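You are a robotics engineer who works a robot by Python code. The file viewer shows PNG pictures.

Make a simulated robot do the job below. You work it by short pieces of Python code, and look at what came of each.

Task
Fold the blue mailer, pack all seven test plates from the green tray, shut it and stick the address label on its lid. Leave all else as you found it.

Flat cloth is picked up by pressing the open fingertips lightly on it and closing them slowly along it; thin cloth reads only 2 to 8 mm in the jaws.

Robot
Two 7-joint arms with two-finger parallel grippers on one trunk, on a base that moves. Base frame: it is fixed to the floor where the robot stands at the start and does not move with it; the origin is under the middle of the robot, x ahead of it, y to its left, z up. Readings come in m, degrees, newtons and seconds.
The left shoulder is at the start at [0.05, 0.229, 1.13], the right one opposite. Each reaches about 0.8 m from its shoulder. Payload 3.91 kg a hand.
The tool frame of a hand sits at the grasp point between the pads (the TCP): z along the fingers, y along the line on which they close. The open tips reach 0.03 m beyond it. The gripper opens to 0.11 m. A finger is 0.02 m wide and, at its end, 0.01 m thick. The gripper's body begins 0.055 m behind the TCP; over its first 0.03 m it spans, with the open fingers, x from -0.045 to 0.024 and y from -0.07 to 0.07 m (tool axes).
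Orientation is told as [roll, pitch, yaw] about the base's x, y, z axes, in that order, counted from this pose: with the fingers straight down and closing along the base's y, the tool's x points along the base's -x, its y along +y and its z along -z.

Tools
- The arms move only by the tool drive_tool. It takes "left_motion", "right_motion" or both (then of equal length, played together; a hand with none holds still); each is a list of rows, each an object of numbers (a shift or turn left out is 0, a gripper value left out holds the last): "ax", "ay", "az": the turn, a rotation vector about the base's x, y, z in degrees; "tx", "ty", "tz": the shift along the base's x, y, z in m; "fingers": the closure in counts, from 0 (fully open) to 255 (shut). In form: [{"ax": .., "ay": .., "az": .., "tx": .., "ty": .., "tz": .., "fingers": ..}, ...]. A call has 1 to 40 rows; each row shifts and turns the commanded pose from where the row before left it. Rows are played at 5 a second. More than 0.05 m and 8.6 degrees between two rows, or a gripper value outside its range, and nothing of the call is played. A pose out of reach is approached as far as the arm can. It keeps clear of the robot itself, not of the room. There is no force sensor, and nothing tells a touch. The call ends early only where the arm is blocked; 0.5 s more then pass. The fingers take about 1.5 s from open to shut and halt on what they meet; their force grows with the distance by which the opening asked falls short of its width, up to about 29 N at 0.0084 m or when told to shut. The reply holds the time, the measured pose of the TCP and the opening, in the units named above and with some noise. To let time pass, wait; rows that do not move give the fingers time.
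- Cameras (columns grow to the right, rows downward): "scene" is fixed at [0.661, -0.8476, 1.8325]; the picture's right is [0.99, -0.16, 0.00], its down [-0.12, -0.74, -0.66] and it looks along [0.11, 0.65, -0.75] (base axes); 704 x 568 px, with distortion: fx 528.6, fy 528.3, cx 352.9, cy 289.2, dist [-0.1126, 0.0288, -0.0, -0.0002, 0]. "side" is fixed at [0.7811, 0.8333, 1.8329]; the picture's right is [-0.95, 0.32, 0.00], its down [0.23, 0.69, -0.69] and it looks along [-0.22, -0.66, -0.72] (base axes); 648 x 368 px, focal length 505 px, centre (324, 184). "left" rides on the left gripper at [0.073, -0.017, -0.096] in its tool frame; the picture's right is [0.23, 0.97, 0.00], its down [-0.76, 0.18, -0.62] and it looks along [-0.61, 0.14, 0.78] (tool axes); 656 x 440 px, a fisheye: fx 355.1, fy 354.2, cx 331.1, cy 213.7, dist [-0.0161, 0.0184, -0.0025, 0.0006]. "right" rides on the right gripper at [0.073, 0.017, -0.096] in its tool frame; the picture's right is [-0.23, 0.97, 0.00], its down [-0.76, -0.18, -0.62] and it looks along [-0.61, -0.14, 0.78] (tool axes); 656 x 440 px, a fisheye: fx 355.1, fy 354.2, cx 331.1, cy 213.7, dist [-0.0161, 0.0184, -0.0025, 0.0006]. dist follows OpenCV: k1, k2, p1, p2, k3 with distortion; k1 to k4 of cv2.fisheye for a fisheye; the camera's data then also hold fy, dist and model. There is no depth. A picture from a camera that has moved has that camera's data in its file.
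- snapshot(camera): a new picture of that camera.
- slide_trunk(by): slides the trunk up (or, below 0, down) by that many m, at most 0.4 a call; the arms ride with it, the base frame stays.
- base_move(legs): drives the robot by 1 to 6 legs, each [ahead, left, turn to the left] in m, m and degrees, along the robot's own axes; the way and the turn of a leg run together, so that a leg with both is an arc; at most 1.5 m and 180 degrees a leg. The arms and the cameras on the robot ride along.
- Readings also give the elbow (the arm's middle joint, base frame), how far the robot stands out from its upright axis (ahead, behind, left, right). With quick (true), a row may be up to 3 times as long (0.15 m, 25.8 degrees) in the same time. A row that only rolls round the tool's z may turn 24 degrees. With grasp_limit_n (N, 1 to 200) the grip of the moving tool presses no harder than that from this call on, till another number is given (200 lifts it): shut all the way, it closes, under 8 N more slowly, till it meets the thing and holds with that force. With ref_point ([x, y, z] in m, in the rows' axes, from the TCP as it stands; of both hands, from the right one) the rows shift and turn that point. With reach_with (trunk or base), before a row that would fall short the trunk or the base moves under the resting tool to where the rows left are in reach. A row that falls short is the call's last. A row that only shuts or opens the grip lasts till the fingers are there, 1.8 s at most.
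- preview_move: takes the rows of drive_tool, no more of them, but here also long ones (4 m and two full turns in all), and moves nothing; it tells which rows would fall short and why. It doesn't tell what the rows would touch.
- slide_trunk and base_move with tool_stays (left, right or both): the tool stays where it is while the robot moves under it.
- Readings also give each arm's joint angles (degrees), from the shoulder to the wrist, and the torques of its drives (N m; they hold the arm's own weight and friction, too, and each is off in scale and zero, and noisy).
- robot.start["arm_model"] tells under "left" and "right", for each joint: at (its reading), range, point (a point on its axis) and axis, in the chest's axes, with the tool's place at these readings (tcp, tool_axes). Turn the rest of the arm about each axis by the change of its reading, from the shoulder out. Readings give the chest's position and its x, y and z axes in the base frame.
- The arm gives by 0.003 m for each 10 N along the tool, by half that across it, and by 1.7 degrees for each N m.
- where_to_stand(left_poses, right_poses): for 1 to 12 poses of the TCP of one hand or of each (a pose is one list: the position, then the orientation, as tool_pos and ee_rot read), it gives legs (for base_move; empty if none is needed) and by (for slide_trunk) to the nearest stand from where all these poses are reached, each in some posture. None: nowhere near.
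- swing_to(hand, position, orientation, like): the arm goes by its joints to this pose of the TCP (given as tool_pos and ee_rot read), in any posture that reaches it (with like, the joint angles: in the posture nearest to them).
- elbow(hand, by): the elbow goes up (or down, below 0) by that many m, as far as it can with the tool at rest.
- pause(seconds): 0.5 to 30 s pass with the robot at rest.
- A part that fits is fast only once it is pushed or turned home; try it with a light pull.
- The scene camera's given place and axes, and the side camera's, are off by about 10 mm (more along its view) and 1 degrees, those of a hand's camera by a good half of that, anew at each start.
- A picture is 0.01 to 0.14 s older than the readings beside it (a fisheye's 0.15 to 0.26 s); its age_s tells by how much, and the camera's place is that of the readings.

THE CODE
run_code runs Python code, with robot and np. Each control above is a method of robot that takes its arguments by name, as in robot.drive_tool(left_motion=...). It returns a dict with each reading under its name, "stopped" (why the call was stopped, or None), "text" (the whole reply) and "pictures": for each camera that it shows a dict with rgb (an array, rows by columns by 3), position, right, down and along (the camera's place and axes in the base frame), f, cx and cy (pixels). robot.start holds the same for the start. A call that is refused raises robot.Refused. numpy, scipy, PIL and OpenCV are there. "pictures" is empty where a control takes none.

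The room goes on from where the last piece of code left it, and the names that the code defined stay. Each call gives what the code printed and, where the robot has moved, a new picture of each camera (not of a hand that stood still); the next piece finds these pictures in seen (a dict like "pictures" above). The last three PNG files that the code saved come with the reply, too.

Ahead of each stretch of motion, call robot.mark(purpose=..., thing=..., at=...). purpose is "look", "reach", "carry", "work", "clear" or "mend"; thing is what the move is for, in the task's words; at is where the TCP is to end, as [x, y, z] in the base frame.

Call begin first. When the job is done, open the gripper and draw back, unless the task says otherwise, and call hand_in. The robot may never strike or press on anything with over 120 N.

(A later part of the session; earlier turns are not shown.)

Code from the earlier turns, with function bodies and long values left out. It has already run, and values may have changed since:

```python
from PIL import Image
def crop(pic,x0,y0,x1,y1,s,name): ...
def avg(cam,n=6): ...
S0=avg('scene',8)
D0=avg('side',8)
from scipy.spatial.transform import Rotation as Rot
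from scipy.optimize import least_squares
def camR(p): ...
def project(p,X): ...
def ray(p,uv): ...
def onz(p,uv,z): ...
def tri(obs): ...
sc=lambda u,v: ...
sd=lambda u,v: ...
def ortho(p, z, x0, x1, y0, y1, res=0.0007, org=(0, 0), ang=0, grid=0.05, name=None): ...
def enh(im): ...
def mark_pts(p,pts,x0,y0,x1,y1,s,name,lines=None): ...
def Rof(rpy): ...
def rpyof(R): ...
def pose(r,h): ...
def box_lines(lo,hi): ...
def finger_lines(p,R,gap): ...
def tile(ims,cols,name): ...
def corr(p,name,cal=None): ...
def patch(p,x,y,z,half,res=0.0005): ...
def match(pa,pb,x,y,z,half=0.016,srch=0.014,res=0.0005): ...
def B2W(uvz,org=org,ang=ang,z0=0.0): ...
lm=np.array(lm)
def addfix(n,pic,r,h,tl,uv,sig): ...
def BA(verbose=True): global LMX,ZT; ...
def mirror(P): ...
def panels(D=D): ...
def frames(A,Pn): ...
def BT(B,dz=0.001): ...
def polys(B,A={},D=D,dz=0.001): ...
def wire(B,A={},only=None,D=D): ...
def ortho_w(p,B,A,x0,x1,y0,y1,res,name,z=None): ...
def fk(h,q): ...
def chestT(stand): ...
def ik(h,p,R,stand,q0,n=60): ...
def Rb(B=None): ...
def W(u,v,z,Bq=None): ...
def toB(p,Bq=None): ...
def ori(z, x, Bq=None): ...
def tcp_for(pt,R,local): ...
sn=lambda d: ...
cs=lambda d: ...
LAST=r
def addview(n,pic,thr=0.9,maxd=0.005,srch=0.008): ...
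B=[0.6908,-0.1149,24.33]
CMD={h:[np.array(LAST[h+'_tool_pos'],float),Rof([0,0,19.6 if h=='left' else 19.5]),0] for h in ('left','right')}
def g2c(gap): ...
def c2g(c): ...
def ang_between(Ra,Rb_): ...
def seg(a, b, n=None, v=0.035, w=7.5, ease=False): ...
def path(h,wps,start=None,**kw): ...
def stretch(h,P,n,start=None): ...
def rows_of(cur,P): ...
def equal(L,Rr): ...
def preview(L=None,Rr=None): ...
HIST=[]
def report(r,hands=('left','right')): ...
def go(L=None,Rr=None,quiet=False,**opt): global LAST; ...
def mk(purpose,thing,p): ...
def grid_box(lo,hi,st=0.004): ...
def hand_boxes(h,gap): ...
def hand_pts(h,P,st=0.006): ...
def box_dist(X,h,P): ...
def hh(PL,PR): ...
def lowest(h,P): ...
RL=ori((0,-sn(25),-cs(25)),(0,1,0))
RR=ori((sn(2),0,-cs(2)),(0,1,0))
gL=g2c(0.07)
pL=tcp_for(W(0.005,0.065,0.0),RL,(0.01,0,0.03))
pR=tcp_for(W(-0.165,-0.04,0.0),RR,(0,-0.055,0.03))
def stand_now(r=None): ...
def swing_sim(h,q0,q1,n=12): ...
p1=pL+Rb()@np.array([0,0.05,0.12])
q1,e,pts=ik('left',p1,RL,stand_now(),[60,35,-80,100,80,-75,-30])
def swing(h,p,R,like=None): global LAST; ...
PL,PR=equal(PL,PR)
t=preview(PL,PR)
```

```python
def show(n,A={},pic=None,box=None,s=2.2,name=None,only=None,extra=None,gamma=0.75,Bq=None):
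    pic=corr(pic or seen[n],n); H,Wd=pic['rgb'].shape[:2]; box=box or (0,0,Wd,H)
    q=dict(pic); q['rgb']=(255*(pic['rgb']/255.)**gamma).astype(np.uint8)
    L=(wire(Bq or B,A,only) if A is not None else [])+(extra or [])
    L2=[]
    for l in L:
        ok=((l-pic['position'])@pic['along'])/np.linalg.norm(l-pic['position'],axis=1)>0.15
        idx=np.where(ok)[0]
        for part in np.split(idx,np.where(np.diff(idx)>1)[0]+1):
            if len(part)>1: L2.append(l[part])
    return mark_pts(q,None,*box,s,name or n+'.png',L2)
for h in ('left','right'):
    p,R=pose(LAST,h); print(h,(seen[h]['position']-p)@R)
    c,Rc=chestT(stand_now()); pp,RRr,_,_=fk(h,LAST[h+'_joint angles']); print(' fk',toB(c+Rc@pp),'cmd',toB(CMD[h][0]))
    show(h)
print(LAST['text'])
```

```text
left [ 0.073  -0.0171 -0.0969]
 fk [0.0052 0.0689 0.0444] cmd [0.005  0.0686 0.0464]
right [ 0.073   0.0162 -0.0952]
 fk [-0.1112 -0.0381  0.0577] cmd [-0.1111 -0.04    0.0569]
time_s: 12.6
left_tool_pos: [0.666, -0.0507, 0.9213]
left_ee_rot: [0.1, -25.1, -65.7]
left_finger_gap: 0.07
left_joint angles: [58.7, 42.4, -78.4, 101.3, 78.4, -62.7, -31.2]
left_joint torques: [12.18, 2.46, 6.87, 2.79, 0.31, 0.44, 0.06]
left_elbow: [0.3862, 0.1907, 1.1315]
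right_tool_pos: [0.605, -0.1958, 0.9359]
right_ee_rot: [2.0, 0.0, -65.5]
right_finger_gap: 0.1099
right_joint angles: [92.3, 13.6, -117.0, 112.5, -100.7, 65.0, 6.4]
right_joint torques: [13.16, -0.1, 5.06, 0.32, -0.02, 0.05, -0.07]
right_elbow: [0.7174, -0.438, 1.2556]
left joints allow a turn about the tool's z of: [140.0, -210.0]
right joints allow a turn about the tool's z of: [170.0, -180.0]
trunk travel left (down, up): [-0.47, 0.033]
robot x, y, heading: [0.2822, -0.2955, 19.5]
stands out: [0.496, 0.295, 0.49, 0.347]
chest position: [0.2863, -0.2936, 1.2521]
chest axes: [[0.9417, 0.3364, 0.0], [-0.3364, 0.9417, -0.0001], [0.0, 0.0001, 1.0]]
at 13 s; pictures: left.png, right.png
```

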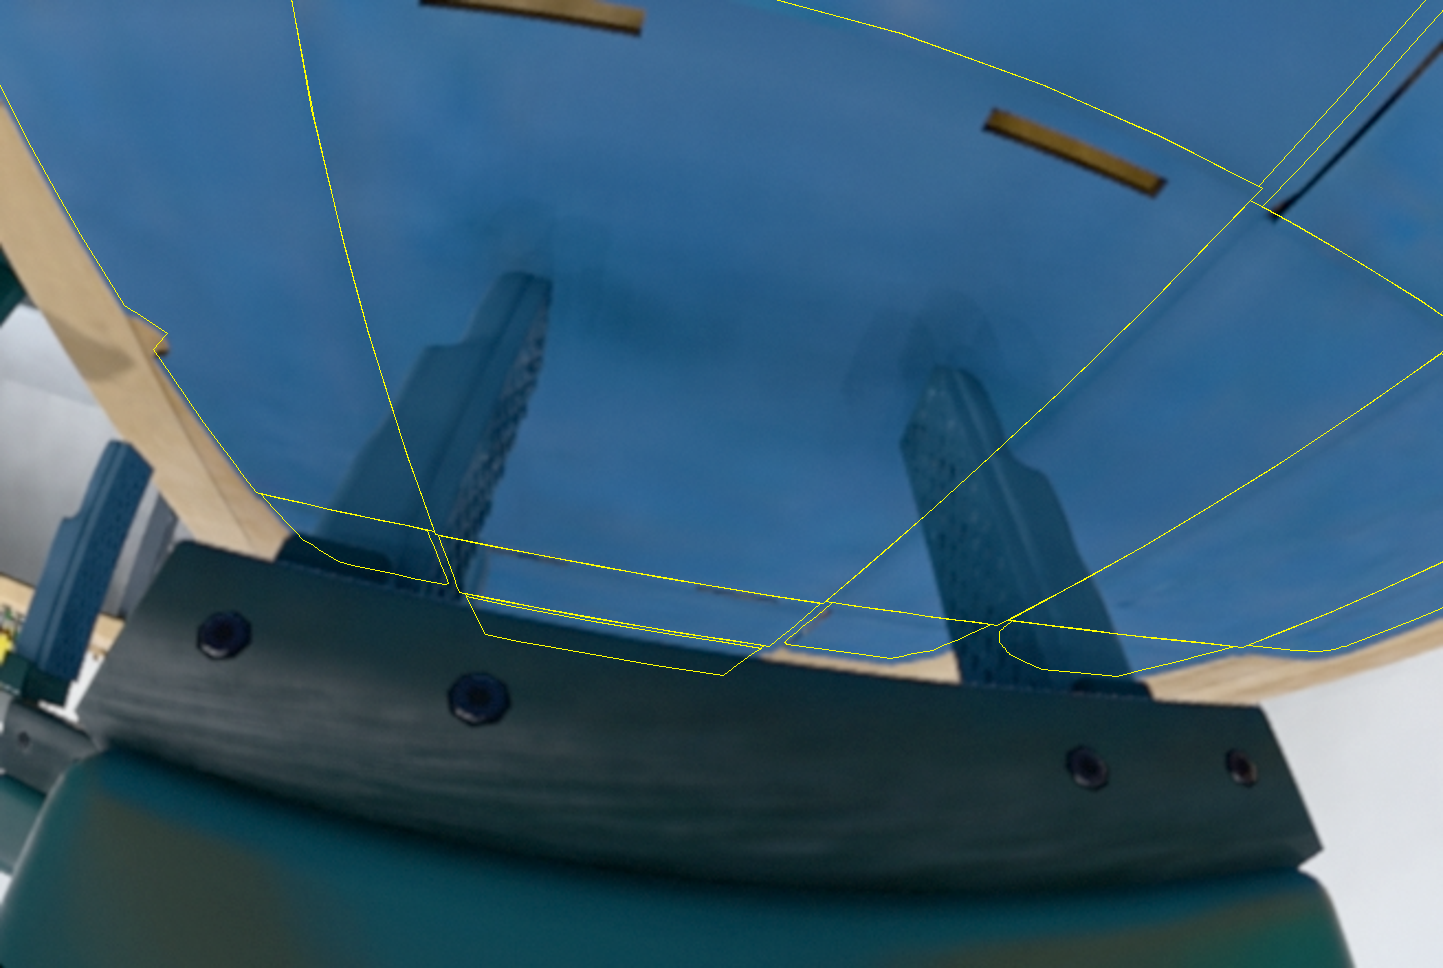

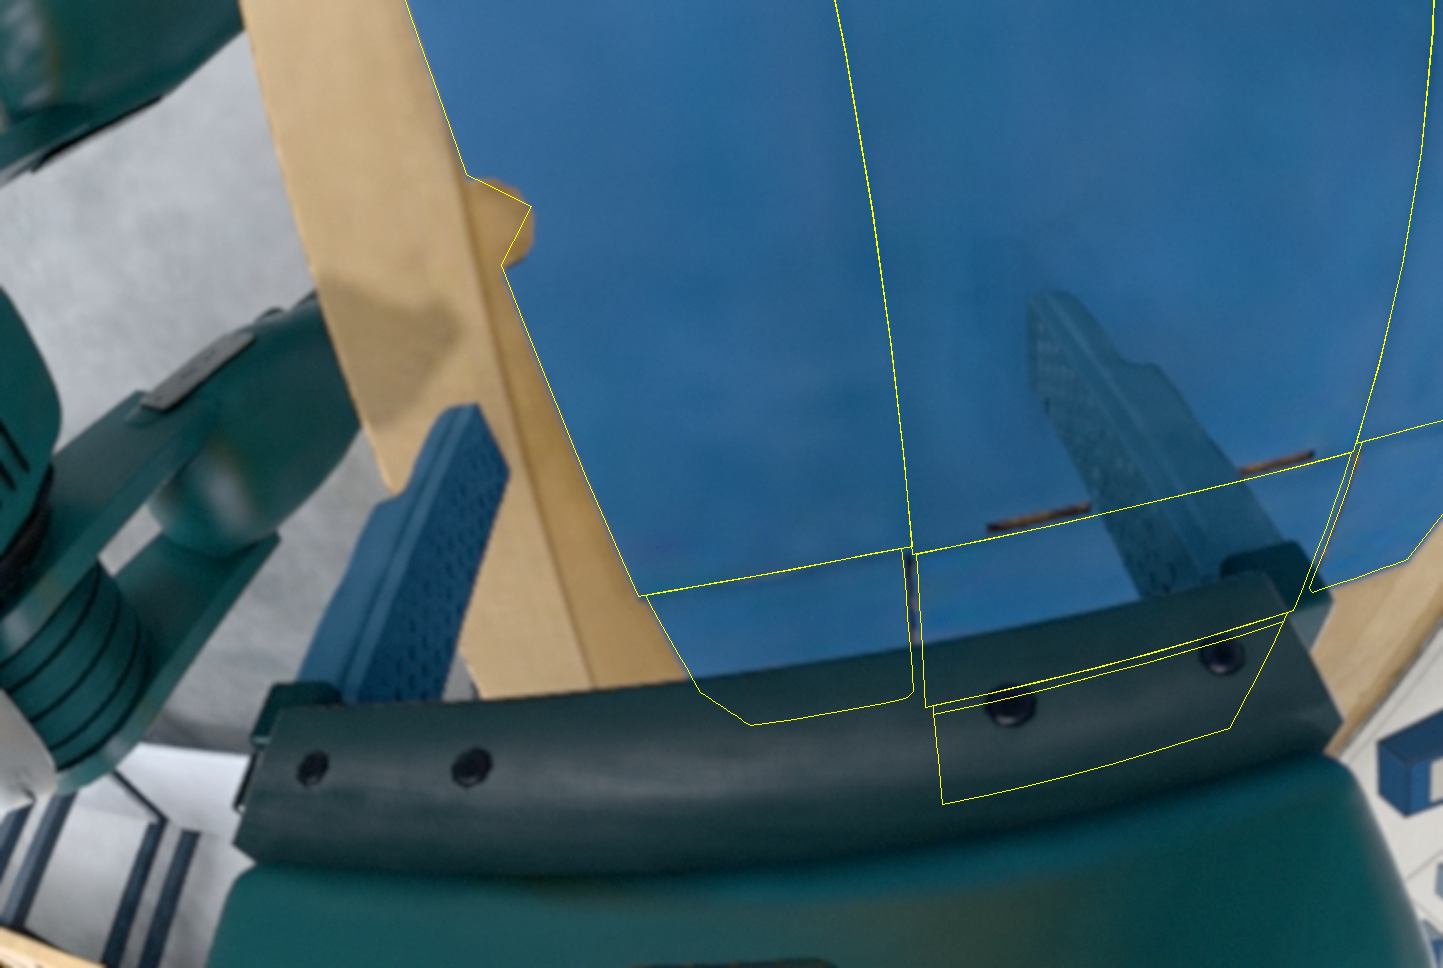

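```python
def force(h,r0,r1):
    c,Rc=chestT(stand_now(r1)); pp,RRr,pts,axs=fk(h,r1[h+'_joint angles']); tip=pp+RRr[:,2]*0.03
    J=np.cross(axs,tip-pts); dt=np.array(r1[h+'_joint torques'])-np.array(r0[h+'_joint torques'])
    wgt=1/np.array([.4,.4,.25,.3,.08,.08,.05])
    F=np.linalg.lstsq(J*wgt[:,None],-dt*wgt,rcond=None)[0]
    return ((Rc@F)@Rb()).round(1)   # force on the hand, box axes
r0=LAST
mk('work','blue mailer base (hold down)',pL)
PL=path('left',[(pL+[0,0,0.005],None,None,dict(n=1)),(pL+[0,0,-0.0015],None,None,dict(n=3))])
PR=path('right',[(pR+[0,0,0.006],None,None,dict(n=2)),(pR+[0,0,-0.002],None,None,dict(n=2))])
r=go(PL,PR)
for h in ('left','right'): print(h,force(h,r0,r),lowest(h,[*pose(r,h),CMD[h][2]]))
```

```text
!! None ["left joints allow a turn about the tool's z of: [140.0, -210.0]", "right joints allow a turn about the tool's z of: [200.0, -180.0]"]
t 13.7
 left  tcpB [0.0034 0.0689 0.0368] err(mm) [-1.6  0.3  6.8] rot [-0.3 -0.1  0.1] gap 0.07 q [58, 42, -79, 100, 78, -62, -32] tq [6.69, 2.64, 3.33, 0.84, -0.34, 0.2, -0.1]
 right tcpB [-0.1117 -0.0386  0.0352] err(mm) [-0.6  1.4  5.3] rot [-0.1  0.5  0.2] gap 0.1099 q [89, 13, -119, 110, -103, 63, 6] tq [10.48, -0.69, 3.72, -0.21, -0.49, -0.23, -0.04]
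left [-2.2  3.4 13.8] ('f-', np.float64(0.0053))
right [-1.8 -1.8  8.9] ('f-', np.float64(0.0034))
at 14 s; pictures: scene, right, left, side
```

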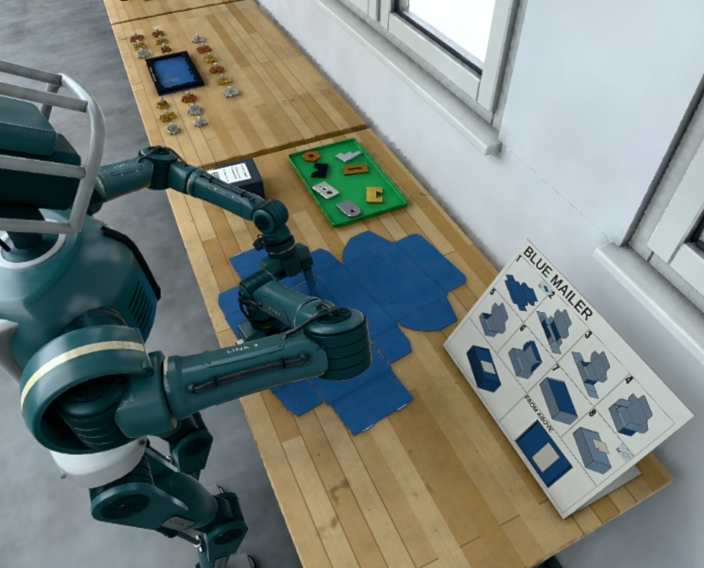

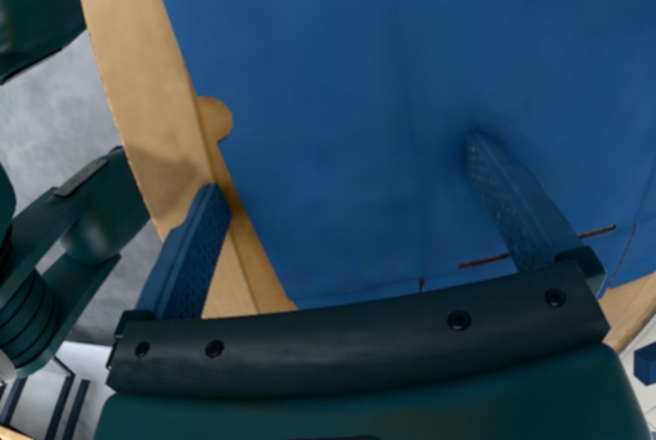

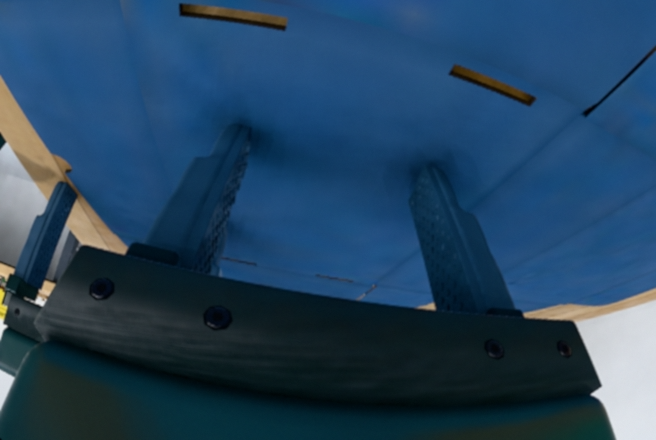

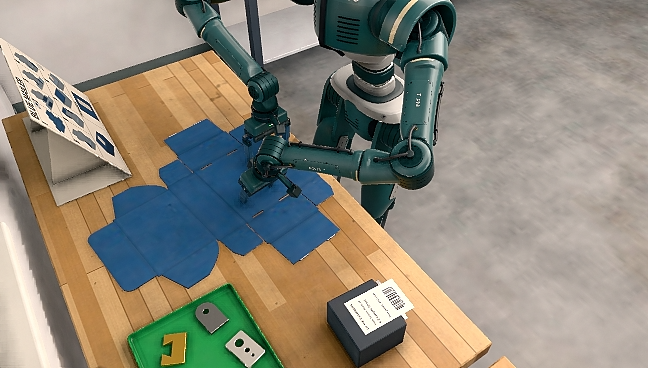

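```python
dZ=0.0032; ZT+=dZ; ZPRIOR=[ZT,0.0005]
_rep=report
def go(L=None,Rr=None,quiet=False,**opt):
    global LAST
    L,Rr=equal(L,Rr); n=len(L or Rr)
    for i in range(0,n,40):
        kw=dict(opt)
        if L: kw['left_motion']=rows_of(CMD['left'],L[i:i+40])
        if Rr: kw['right_motion']=rows_of(CMD['right'],Rr[i:i+40])
        r=robot.drive_tool(**kw); LAST=r
        if L: CMD['left']=list(L[i:i+40][-1])
        if Rr: CMD['right']=list(Rr[i:i+40][-1])
        HIST.append((r,{h:list(CMD[h]) for h in CMD}))
        extra=[l for l in r['text'].split('\n') if not l.startswith(('time_s','left_','right_','trunk','robot x','stands','chest','left joints','right joints'))]
        if r['stopped'] or extra: print('!!',r['stopped'],extra)
        if r['stopped']: report(r); raise RuntimeError('stopped')
    if not quiet: print('t',r['time_s']); report(r)
    return r
mk('work','blue mailer front wall',CMD['right'][0])
r=go(Rr=path('right',[(CMD['right'][0]+[0,0,0.0028],None,None,dict(n=1))]))
print(force('right',r0,r),force('left',r0,r))
r=go(Rr=path('right',[(None,None,g2c(0.080),dict(n=1))]),grasp_limit_n=5)
print(force('right',r0,r),force('left',r0,r))
```

```text
t 14.0
 left  tcpB [0.0034 0.069  0.0335] err(mm) [-1.6  0.4  6.7] rot [-0.3 -0.1  0.1] gap 0.07 q [58, 42, -78, 100, 78, -62, -32] tq [7.36, 3.43, 3.11, 1.08, -0.56, 0.17, 0.0]
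 right tcpB [-0.1117 -0.0386  0.032 ] err(mm) [-0.6  1.4  2.5] rot [-0.1  0.5  0.2] gap 0.1098 q [89, 13, -119, 110, -103, 63, 6] tq [12.06, 0.31, 3.73, 0.5, -0.24, 0.05, 0.06]
[-0.8 -0.   4.9] [-2.7  2.6 13.7]
t 19.2
 left  tcpB [0.0038 0.0689 0.0336] err(mm) [-1.2  0.3  6.8] rot [-0.3 -0.1  0.1] gap 0.07 q [58, 42, -78, 100, 78, -62, -32] tq [7.09, 2.89, 3.23, 1.34, -0.34, 0.12, -0.07]
 right tcpB [-0.1145 -0.0397  0.0314] err(mm) [-3.5  0.3  1.9] rot [-0.2  0.4  0.4] gap 0.0873 q [89, 13, -119, 110, -103, 64, 6] tq [13.8, 0.41, 4.92, -2.26, -1.12, -0.16, -0.02]
[-5.7 -1.6  5.1] [-1.8  2.8 13. ]
at 19 s; pictures: scene, right, side
```

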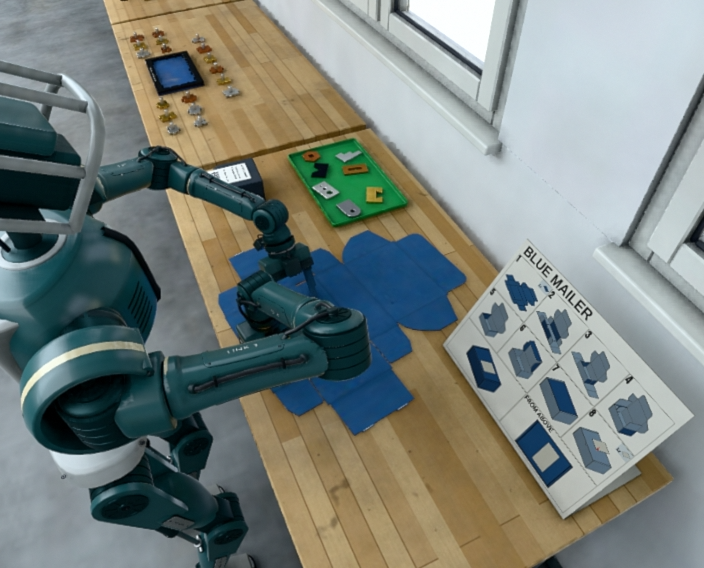

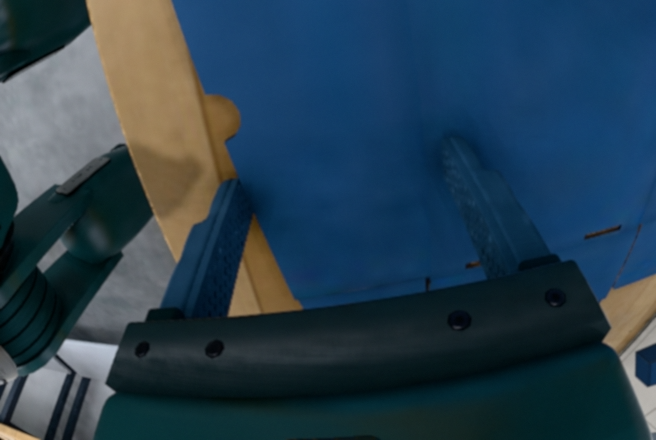

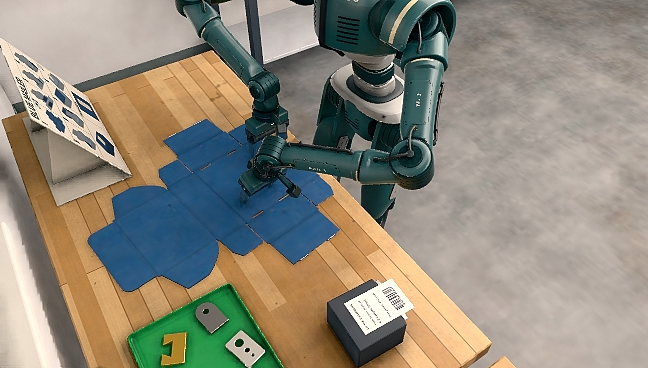

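```python
a0=CMD['right'][0].copy()
def arcp(th): return a0+Rb()@np.array([0.08*(1-cs(th)),0,0.08*sn(th)+0.001])
mk('work','blue mailer front wall',arcp(30))
PR=[[arcp(t),RR,g2c(0.065)] for t in (2,5,9,14,20,26,32)]
r=go(Rr=PR)
print(force('right',r0,r),force('left',r0,r))
```

```text
t 22.2
 left  tcpB [0.0061 0.0673 0.0342] err(mm) [ 1.1 -1.3  7.4] rot [-0.3 -0.1  0.3] gap 0.0696 q [58, 42, -78, 100, 78, -62, -32] tq [6.62, 2.8, 2.83, 1.69, -0.29, -0.02, -0.11]
 right tcpB [-0.0998 -0.0373  0.0728] err(mm) [-0.9  2.7 -0.1] rot [ 0.2 -0.1  0.1] gap 0.0653 q [94, 15, -115, 111, -98, 66, 3] tq [12.83, -0.57, 5.29, -0.12, -0.02, -0.02, -0.05]
[-0.1 -0.5  0.3] [-1.1  2.7 13.5]
at 22 s; pictures: scene, right, side
```

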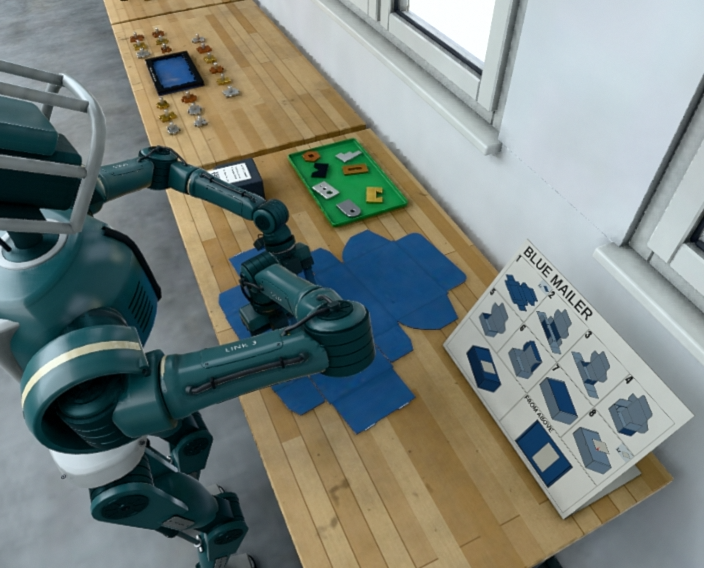

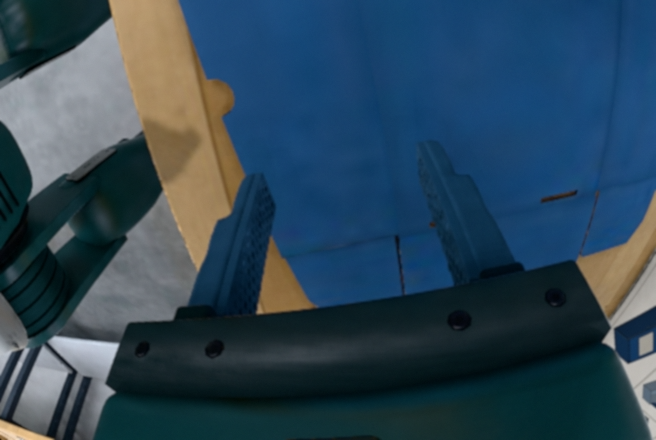

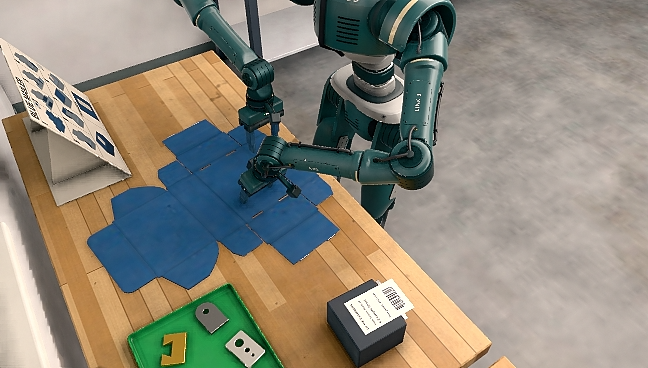

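```python
lmB={k:toB([*LMX[k],ZT])[:2] for k in LMX if lm[k][2]==1}
B0=list(B)
def blueness(rgb):
    a=rgb.astype(np.float32); return (a[...,2]-a[...,0])/(a.sum(2)+30)
def outline_samples(Bq,A,names=None,step=0.008):
    Pn=panels(); PL_=polys(Bq,A); out=[]
    for n,Q in PL_.items():
        if names and n not in names: continue
        for i in range(len(Q)):
            a,b=Q[i],Q[(i+1)%len(Q)]; l=np.linalg.norm(b-a)
            if l<0.015: continue
            for t in np.linspace(0,1,int(l/step)+3)[1:-1]: out.append((n,i,t))
    return out
def sample_pts(Bq,A,S):
    PL_=polys(Bq,A); X=[];T=[]
    for n,i,t in S:
        Q=PL_[n]; a,b=Q[i],Q[(i+1)%len(Q)]; X.append(a+(b-a)*t); T.append((b-a)/np.linalg.norm(b-a))
    return np.array(X),np.array(T)
from scipy.ndimage import map_coordinates
def fit(pics,Bq,A,free,rng=5,iters=3,names=None,verbose=True):
    Bq=list(Bq); A=dict(A); S=outline_samples(Bq,A,names)
    def unpack(x):
        b=list(Bq); a=dict(A)
        for f,v in zip(free,x):
            if f in('x','y','th'): b[('x','y','th').index(f)]+=v*(0.001 if f!='th' else 0.3)
            else: a[f]=a.get(f,0)+v
        return b,a
    BL={n:blueness(p['rgb']) for n,p in pics.items()}
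    for it in range(iters):
        X,T=sample_pts(Bq,A,S); obs=[]
        for n,p in pics.items():
            q=corr(p,n.split('_')[0]); uv=project(q,X); t2=project(q,X+0.002*T)-uv; t2/=np.linalg.norm(t2,axis=1)[:,None]+1e-9; nn=np.stack([-t2[:,1],t2[:,0]],1)
            k=3 if n[:4] in('left','righ') else 1; rr=max(2.5,rng*k/(it+1))+2; ss=np.arange(-rr,rr+.01,0.25); H,Wd=BL[n].shape
            G=uv[:,None,:]+ss[None,:,None]*nn[:,None,:]; V=map_coordinates(BL[n],[G[...,1],G[...,0]],order=1,cval=np.nan)
            fr=((X-q['position'])@q['along'])>0.02
            for j in range(len(S)):
                v=V[j]
                if not fr[j] or np.isnan(v).any(): continue
                lo,hi=sorted((v[:4].mean(),v[-4:].mean()))
                if lo>-0.10 or hi<0.17: continue
                z=np.where(np.diff(np.sign(v-(0.62*lo+0.38*hi)))!=0)[0]
                if len(z)!=1: continue
                obs.append((n,j,uv[j]+nn[j]*(ss[z[0]]+0.125),nn[j],1.0/k**0.7))
        Q={n:corr(p,n.split('_')[0]) for n,p in pics.items()}
        O={n:[o for o in obs if o[0]==n] for n in pics}
        def res(x):
            X,_=sample_pts(*unpack(x),S); out=[x*0.02]
            for n,os in O.items():
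                if not os: continue
                uv=project(Q[n],X[[o[1] for o in os]]); out.append(((uv-np.array([o[2] for o in os]))*np.array([o[3] for o in os])).sum(1)*os[0][4])
            return np.concatenate(out)
        s=least_squares(res,np.zeros(len(free)),loss='cauchy',f_scale=0.7,diff_step=None); Bq,A=unpack(s.x)
    if verbose:
        sd=np.sqrt(np.diag(np.linalg.inv(s.jac.T@s.jac+1e-9*np.eye(len(free)))))*0.6
        print('fit',np.round(Bq,4).tolist(),{k:round(float(v),1) for k,v in A.items()},'n',{n:len(o) for n,o in O.items()},'med',np.median(np.abs(s.fun)).round(2),'sd',dict(zip(free,sd.round(1).tolist())))
    return [float(b) for b in Bq],A
s=BA(verbose=False); print(ZT)
fit({'scene':S0,'side':D0},B,{},['x','y','th'])
b1,_=fit({k:seen[k] for k in('scene','side')},B,{},['x','y','th'])
b2,a2=fit({k:seen[k] for k in('scene','side','right')},b1,{},['x','y','th','front'])
show('right',Bq=b2); show('side',Bq=b2,box=(70,100,360,310),s=4);
```

```text
0.879209178990943
fit [0.6905, -0.1138, 24.149] {} n {'scene': 280, 'side': 282} med 0.38 sd {'x': 0.1, 'y': 0.2, 'th': 0.1}
fit [0.693, -0.1126, 24.6906] {} n {'scene': 235, 'side': 245} med 0.38 sd {'x': 0.1, 'y': 0.2, 'th': 0.1}
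fit [0.6931, -0.1126, 24.6966] {'front': 2.5} n {'scene': 235, 'side': 244, 'right': 29} med 0.39 sd {'x': 0.1, 'y': 0.2, 'th': 0.1, 'front': 0.5}
at 22 s; pictures: right.png, side.png
```

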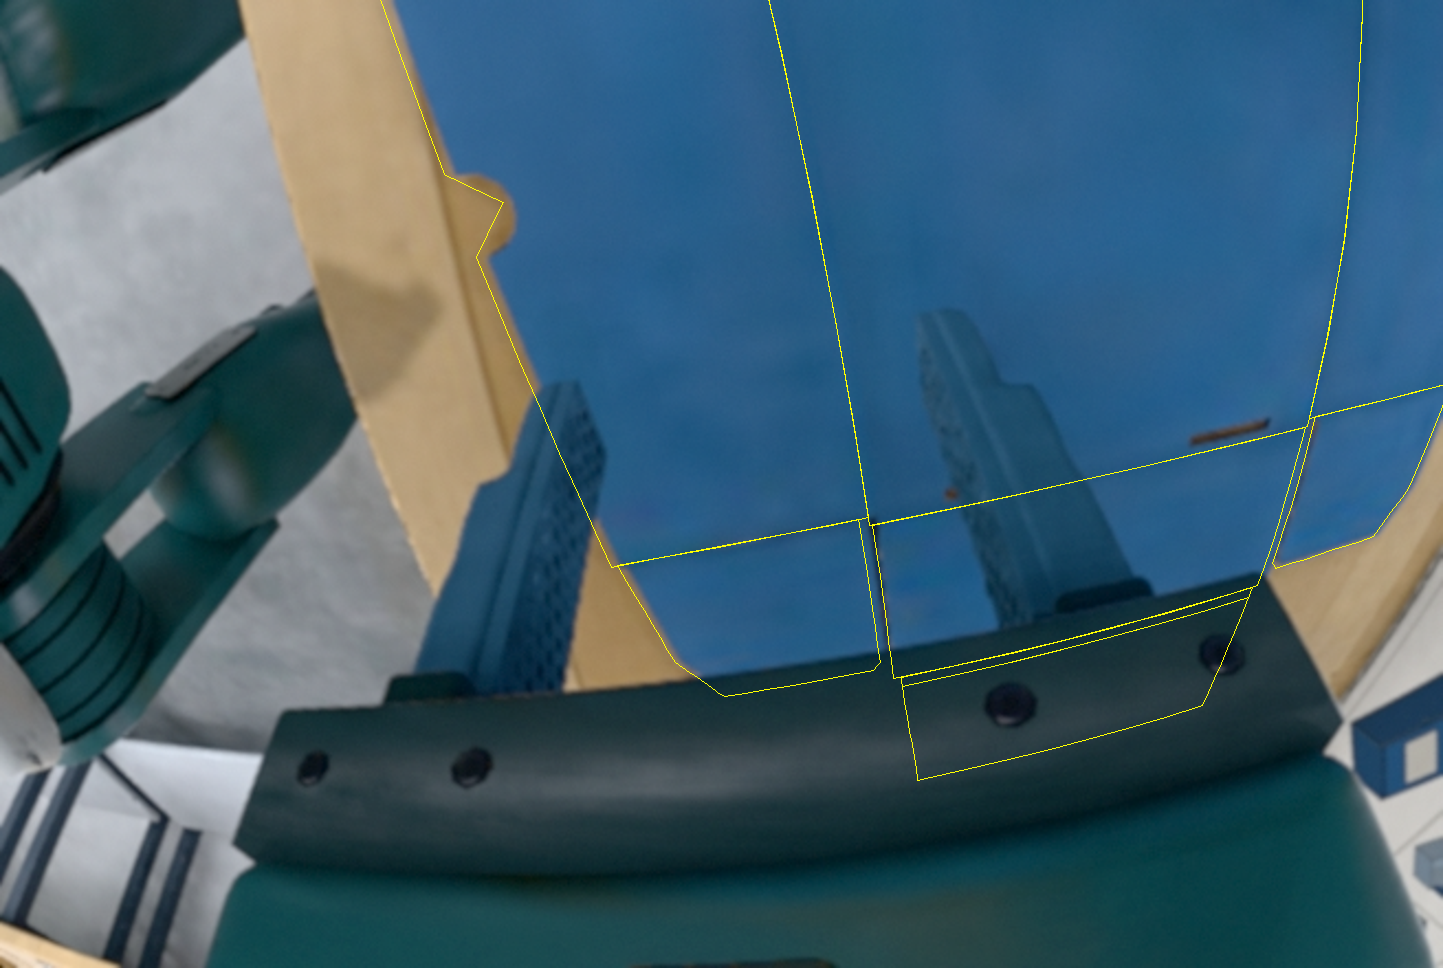

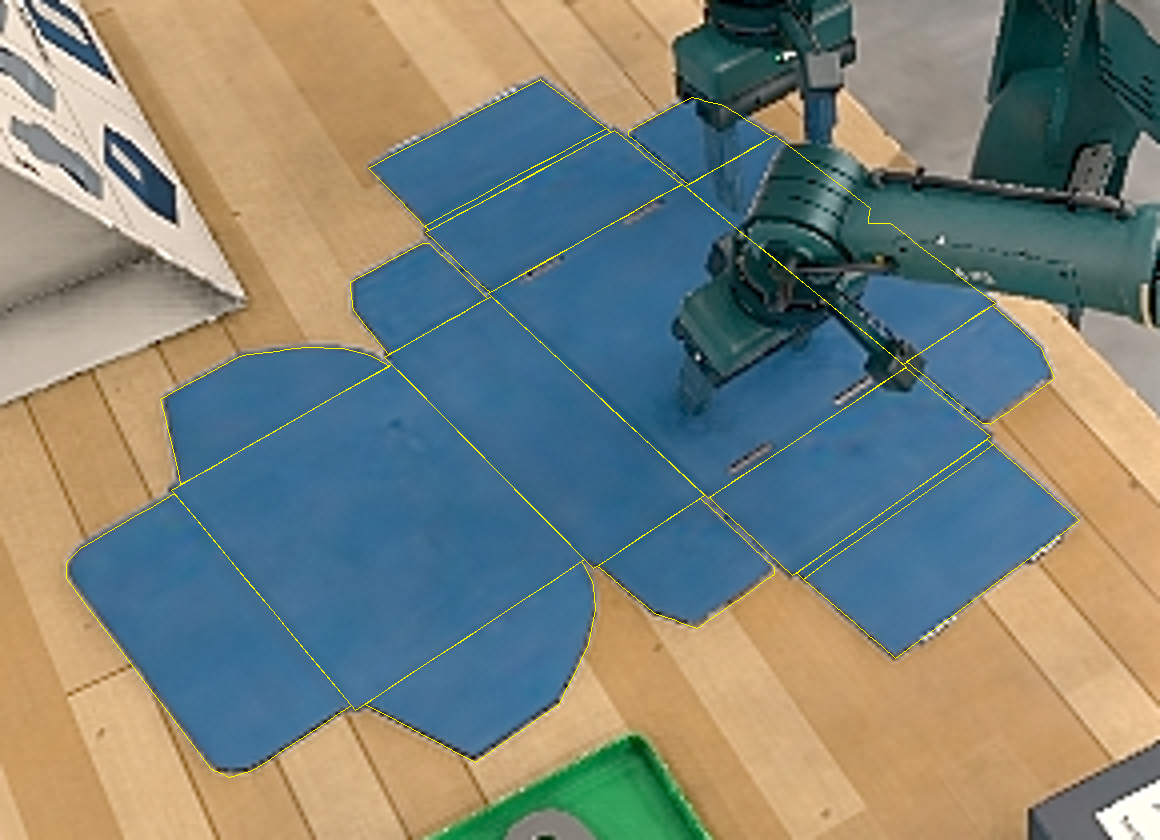

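```python
B=b2
Ln=avg('left',4)
show('left',pic=Ln,box=(0,20,200,300),s=4.5,name='a.png'); crop(Ln,0,20,200,300,4.5,'b.png')
tile([Image.open('a.png'),Image.open('b.png')],2,'t.png')
import os; os.remove('a.png'); os.remove('b.png')
fit({'left':Ln},B,{},['front'],names=['front','feL','feR']); fit({'right':seen['right']},B,{},['front'],names=['front','feL','feR']); fit({k:seen[k] for k in('scene','side')},B,{},['front'],names=['front','feL','feR'])
print(fit({'scene':S0,'side':D0},B0,{},['x','y','th','front']))
```

```text
fit [0.6931, -0.1126, 24.6966] {'front': 0.8} n {'left': 32} med 0.07 sd {'front': 0.1}
fit [0.6931, -0.1126, 24.6966] {'front': -3.6} n {'right': 23} med 0.24 sd {'front': 0.4}
fit [0.6931, -0.1126, 24.6966] {'front': 2.8} n {'scene': 49, 'side': 30} med 0.14 sd {'front': 0.5}
fit [0.6905, -0.1138, 24.1396] {'front': 1.8} n {'scene': 280, 'side': 283} med 0.37 sd {'x': 0.1, 'y': 0.2, 'th': 0.1, 'front': 0.3}
([0.6905432275771772, -0.11383545950918603, 24.13956909746699], {'front': np.float64(1.8416150126419975)})
at 22 s; pictures: t.png
```

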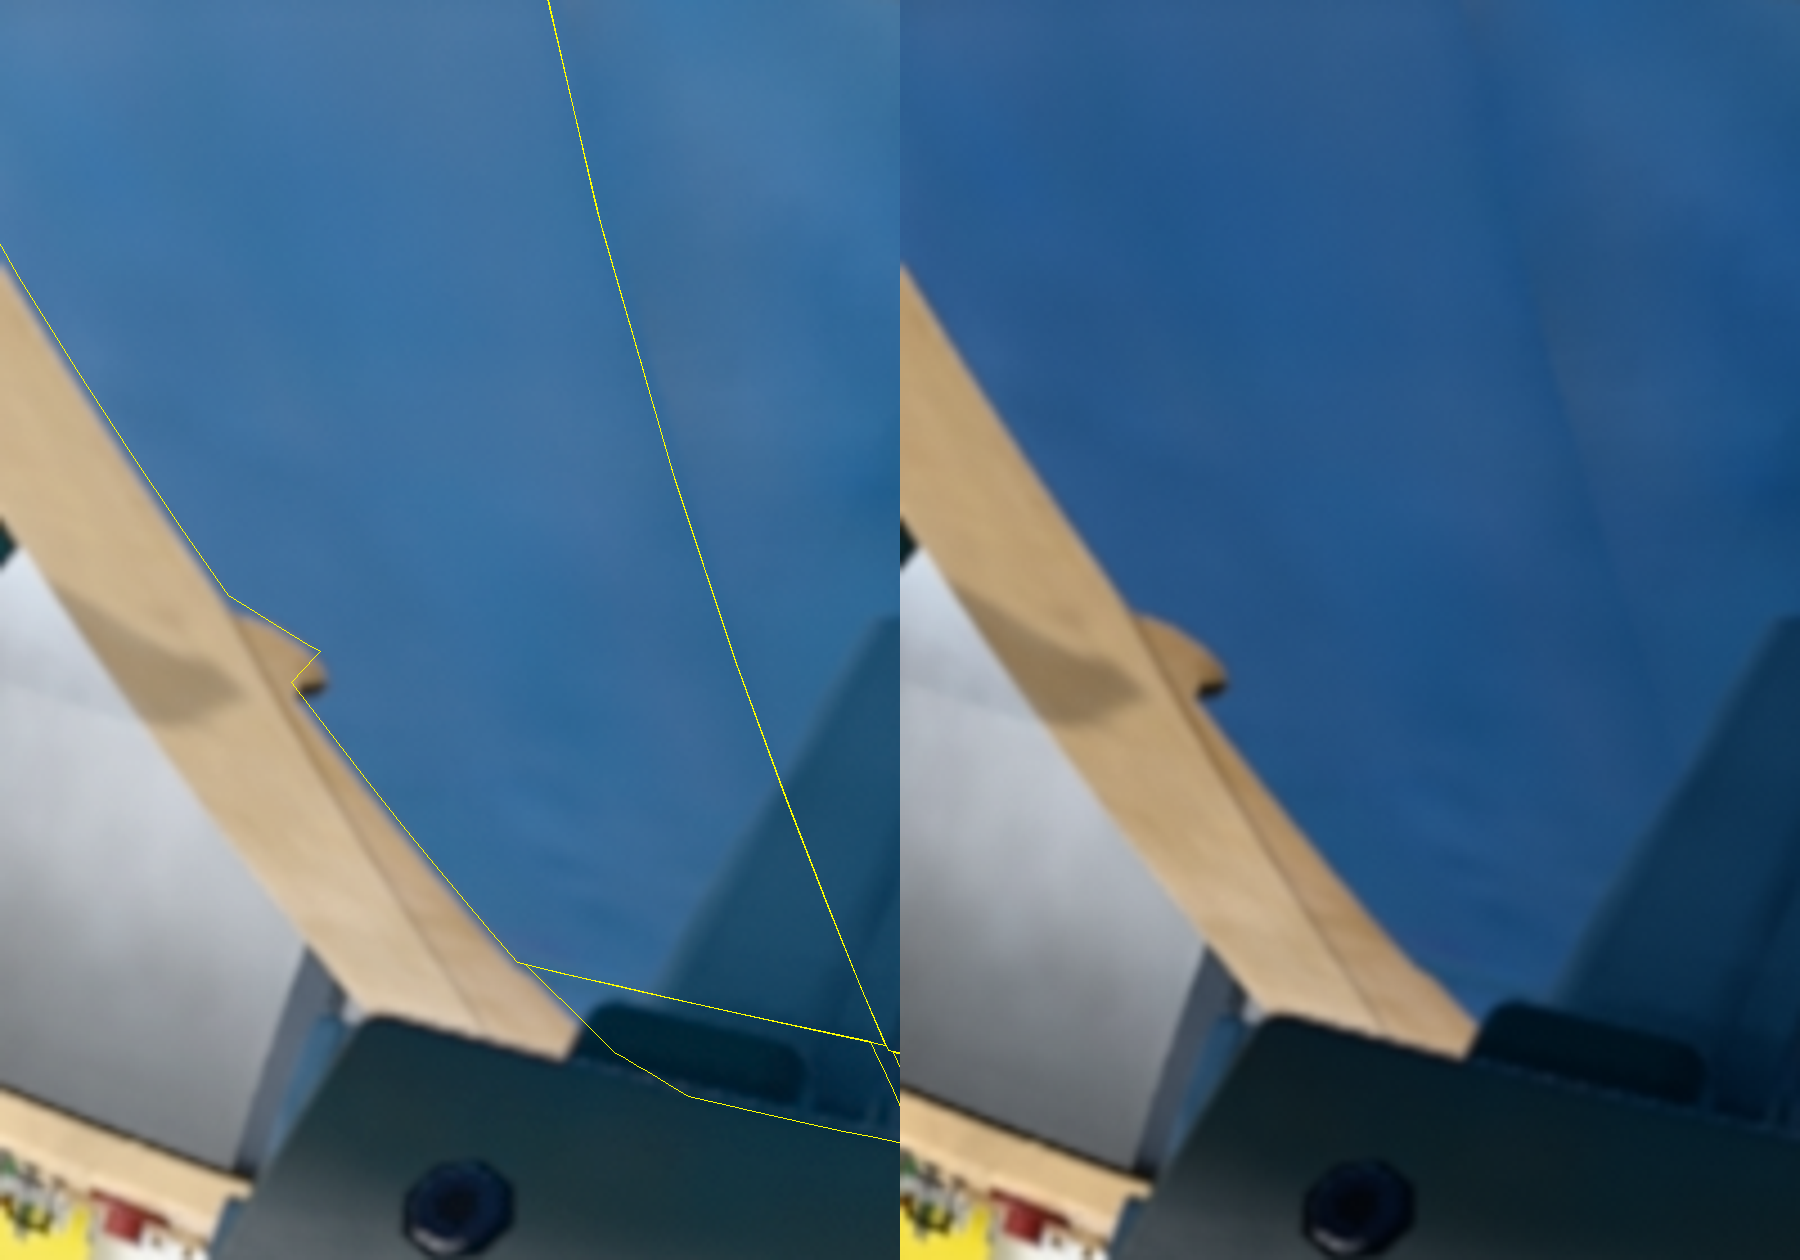

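```python
RR=ori((sn(1.2),0,-cs(1.2)),(0,1,0))
ZR=0.8794-ZT   # commanded tip height at which the right hand just touches the table (box z)
def padR(u,v,z,R=None,gap=0.11): return tcp_for(W(u,v,z),RR if R is None else R,(0,-gap/2,0.03))
mk('mend','blue mailer front wall',padR(-0.156,-0.03,ZR))
PR=path('right',[(padR(-0.166,-0.03,0.015),RR,0,dict(n=4)),(padR(-0.164,-0.03,ZR-0.0005),RR,0,dict(n=3))])
PL=path('left',[(CMD['left'][0]+[0,0,-0.002],None,None,dict(n=len(PR)))])
r1=go(PL,PR,grasp_limit_n=200); print(force('right',r0,r1),force('left',r0,r1))
r=go(Rr=path('right',[(padR(-0.155,-0.03,ZR-0.0005),RR,0,dict(n=3))])); print(force('right',r0,r),force('left',r0,r))
def look2(boxL,boxR,s=5):
    a=avg('left',2); b=avg('right',2); g=lambda p:(255*(p['rgb']/255.)**0.7).astype(np.uint8)
    tile([crop(g(a),*boxL,s,'/tmp/a.png'),crop(g(b),*boxR,s,'/tmp/b.png')],2,'t.png'); return a,b
La,Ra=look2((0,110,150,280),(160,100,310,270))
```

```text
t 23.8
 left  tcpB [0.0034 0.0661 0.0353] err(mm) [ 1.  -1.3  9.4] rot [-0.3 -0.1  0.3] gap 0.0696 q [59, 42, -80, 100, 79, -61, -32] tq [5.3, 2.54, 1.67, 1.49, -0.37, -0.04, -0.09]
 right tcpB [-0.1114 -0.029   0.0327] err(mm) [-1.7  1.   1.9] rot [ 0.2 -0.2  0.1] gap 0.1094 q [90, 11, -119, 108, -101, 63, 5] tq [11.9, -0.3, 4.61, -1.23, -0.51, -0.26, -0.15]
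[-2.6 -1.8  5.9] [-1.4  4.2 17.3]
t 24.6
 left  tcpB [0.0034 0.0661 0.0353] err(mm) [ 1.  -1.3  9.4] rot [-0.3 -0.2  0.3] gap 0.0696 q [59, 42, -80, 100, 79, -61, -32] tq [4.99, 1.86, 1.56, 1.41, -0.08, -0.24, -0.15]
 right tcpB [-0.1041 -0.0285  0.0334] err(mm) [-3.5  1.5  2.6] rot [ 0.1 -0.2  0.1] gap 0.1099 q [90, 11, -118, 107, -100, 63, 4] tq [13.5, 0.53, 4.71, -3.0, -1.09, -0.03, -0.14]
[-6.  -0.9  5.3] [ 0.1  4.  16.8]
at 25 s; pictures: scene, right, side, a.png, b.png, t.png
```

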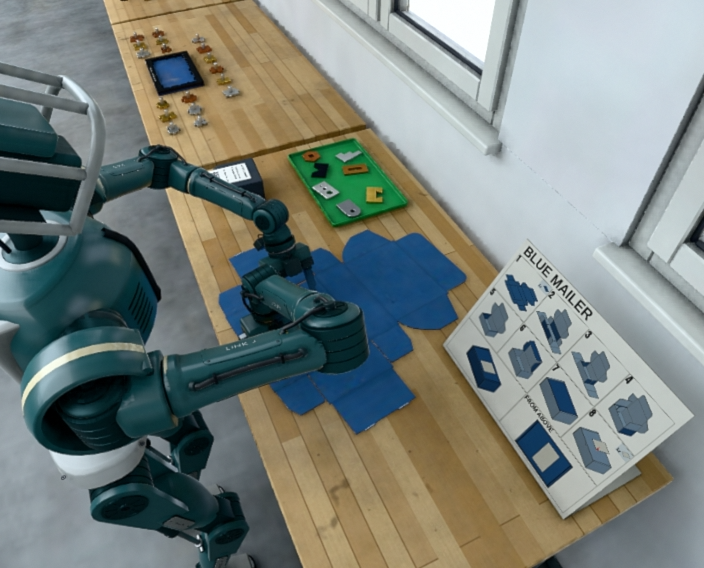

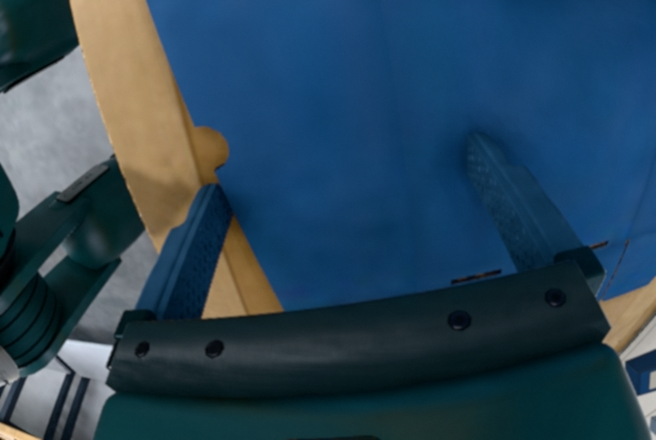

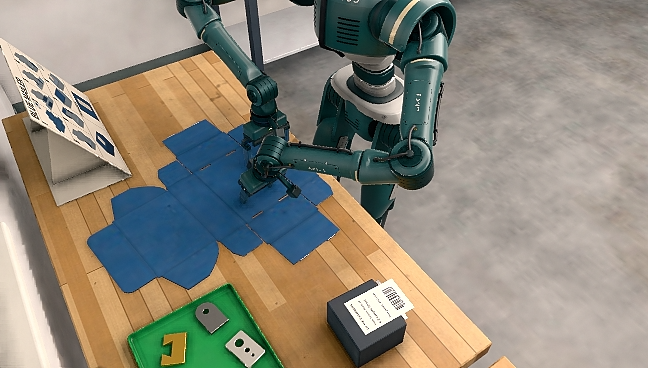

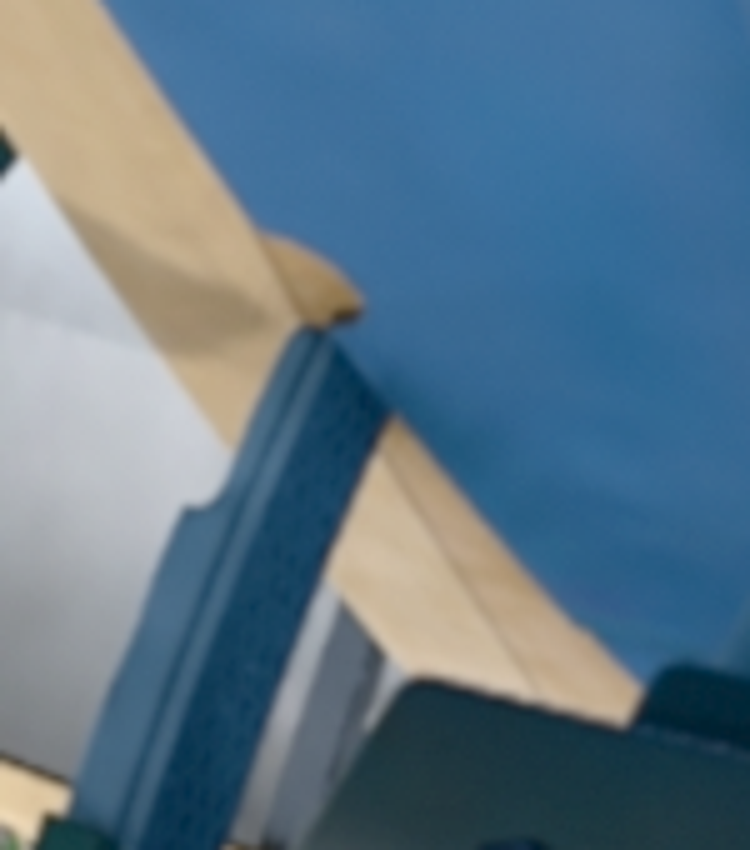

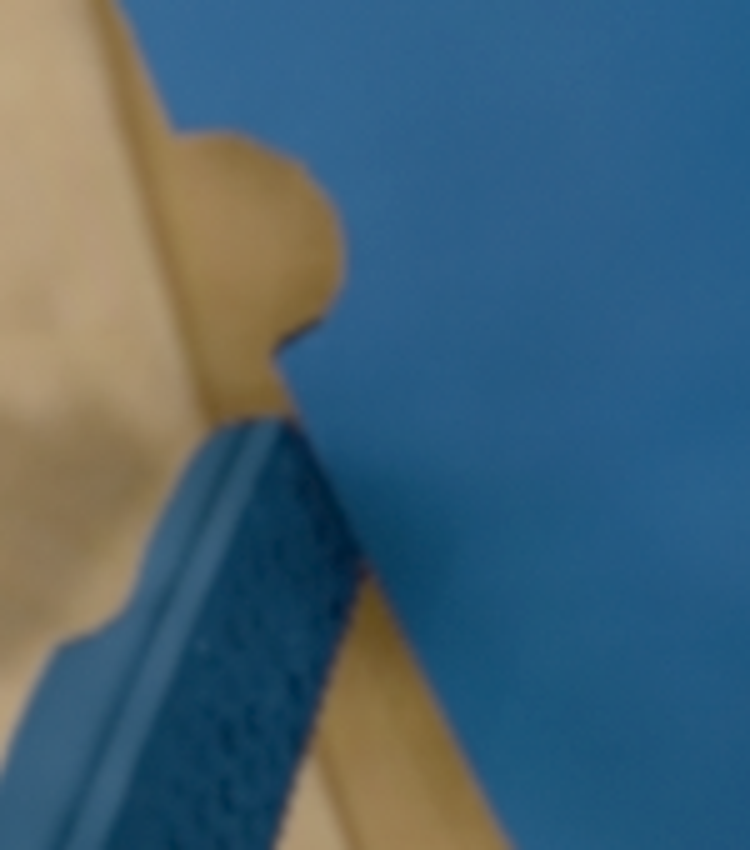

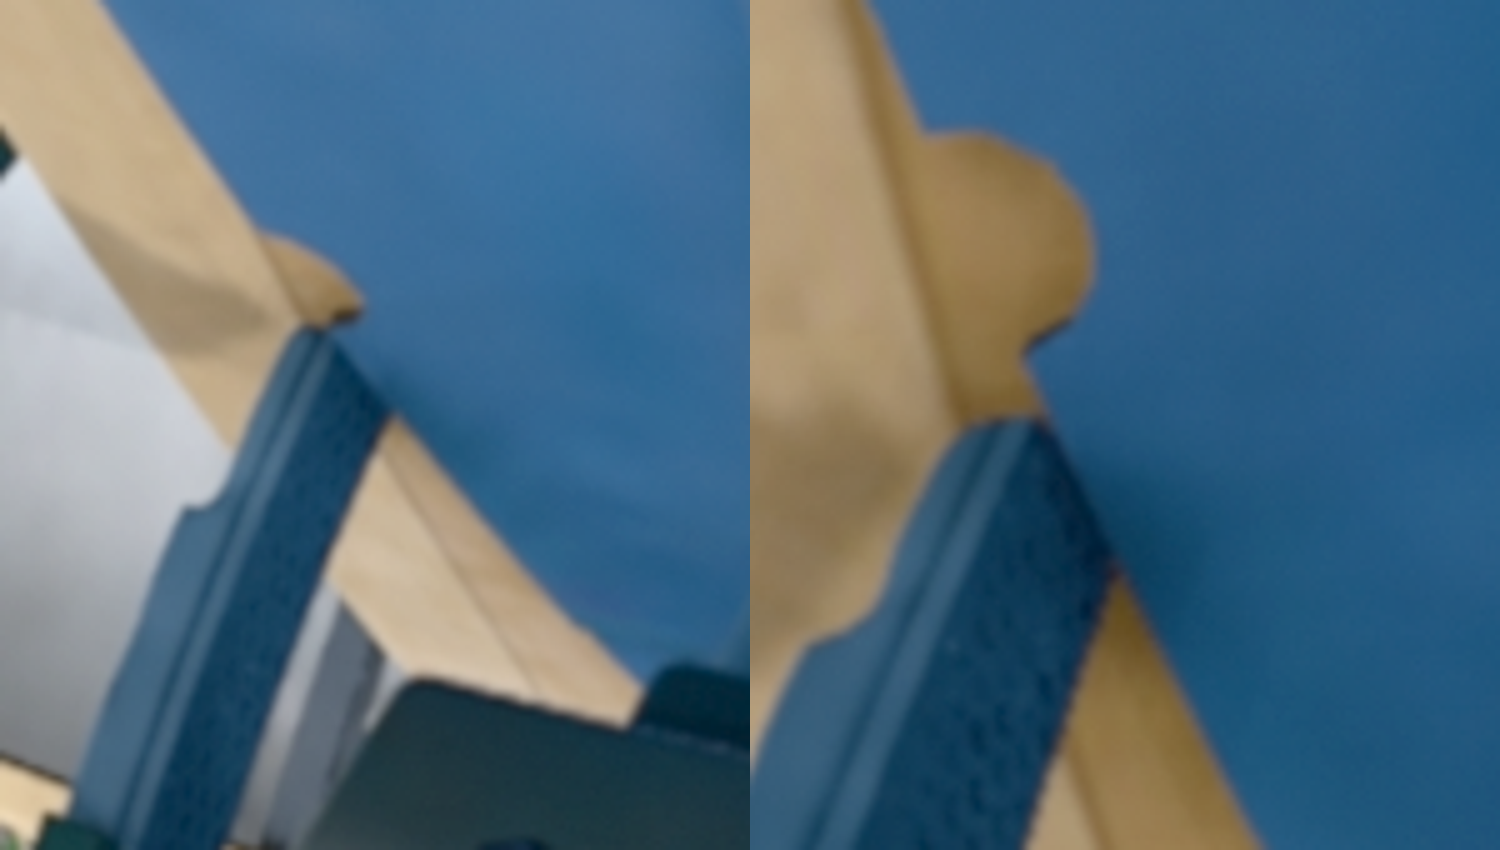

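```python
def look2(boxL,boxR,s=5):
    a=avg('left',2); b=avg('right',2); g=lambda p:(255*(p['rgb']/255.)**0.7).astype(np.uint8)
    c=lambda im,bx:Image.fromarray(im).crop(bx).resize((int((bx[2]-bx[0])*s),int((bx[3]-bx[1])*s)),Image.BICUBIC)
    tile([c(g(a),boxL),c(g(b),boxR)],2,'t.png'); return a,b
mk('work','blue mailer front wall',padR(-0.152,-0.03,ZR+0.012))
r=go(Rr=path('right',[(padR(-0.153,-0.03,ZR-0.0005),RR,0,dict(n=1)),(padR(-0.1528,-0.03,ZR+0.003),RR,0,dict(n=1)),(padR(-0.152,-0.03,ZR+0.012),RR,0,dict(n=1))])); print(force('right',r0,r),force('left',r0,r))
La,Ra=look2((0,110,150,280),(160,100,310,270))
```

```text
t 25.6
 left  tcpB [0.0039 0.0676 0.0349] err(mm) [1.5 0.2 9. ] rot [-0.2 -0.3  0.4] gap 0.0693 q [59, 42, -80, 100, 79, -61, -32] tq [5.26, 1.23, 1.4, 2.04, 0.03, -0.15, -0.1]
 right tcpB [-0.1011 -0.0298  0.0415] err(mm) [-3.5  0.2 -1.8] rot [-0.3  0.2  0.5] gap 0.11 q [91, 11, -118, 107, -98, 64, 2] tq [16.37, -0.07, 7.36, -2.18, -1.13, -0.52, 0.18]
[-5.8 -2.8 -3.1] [ 0.5  4.7 16.6]
at 26 s; pictures: scene, right, side, t.png
```

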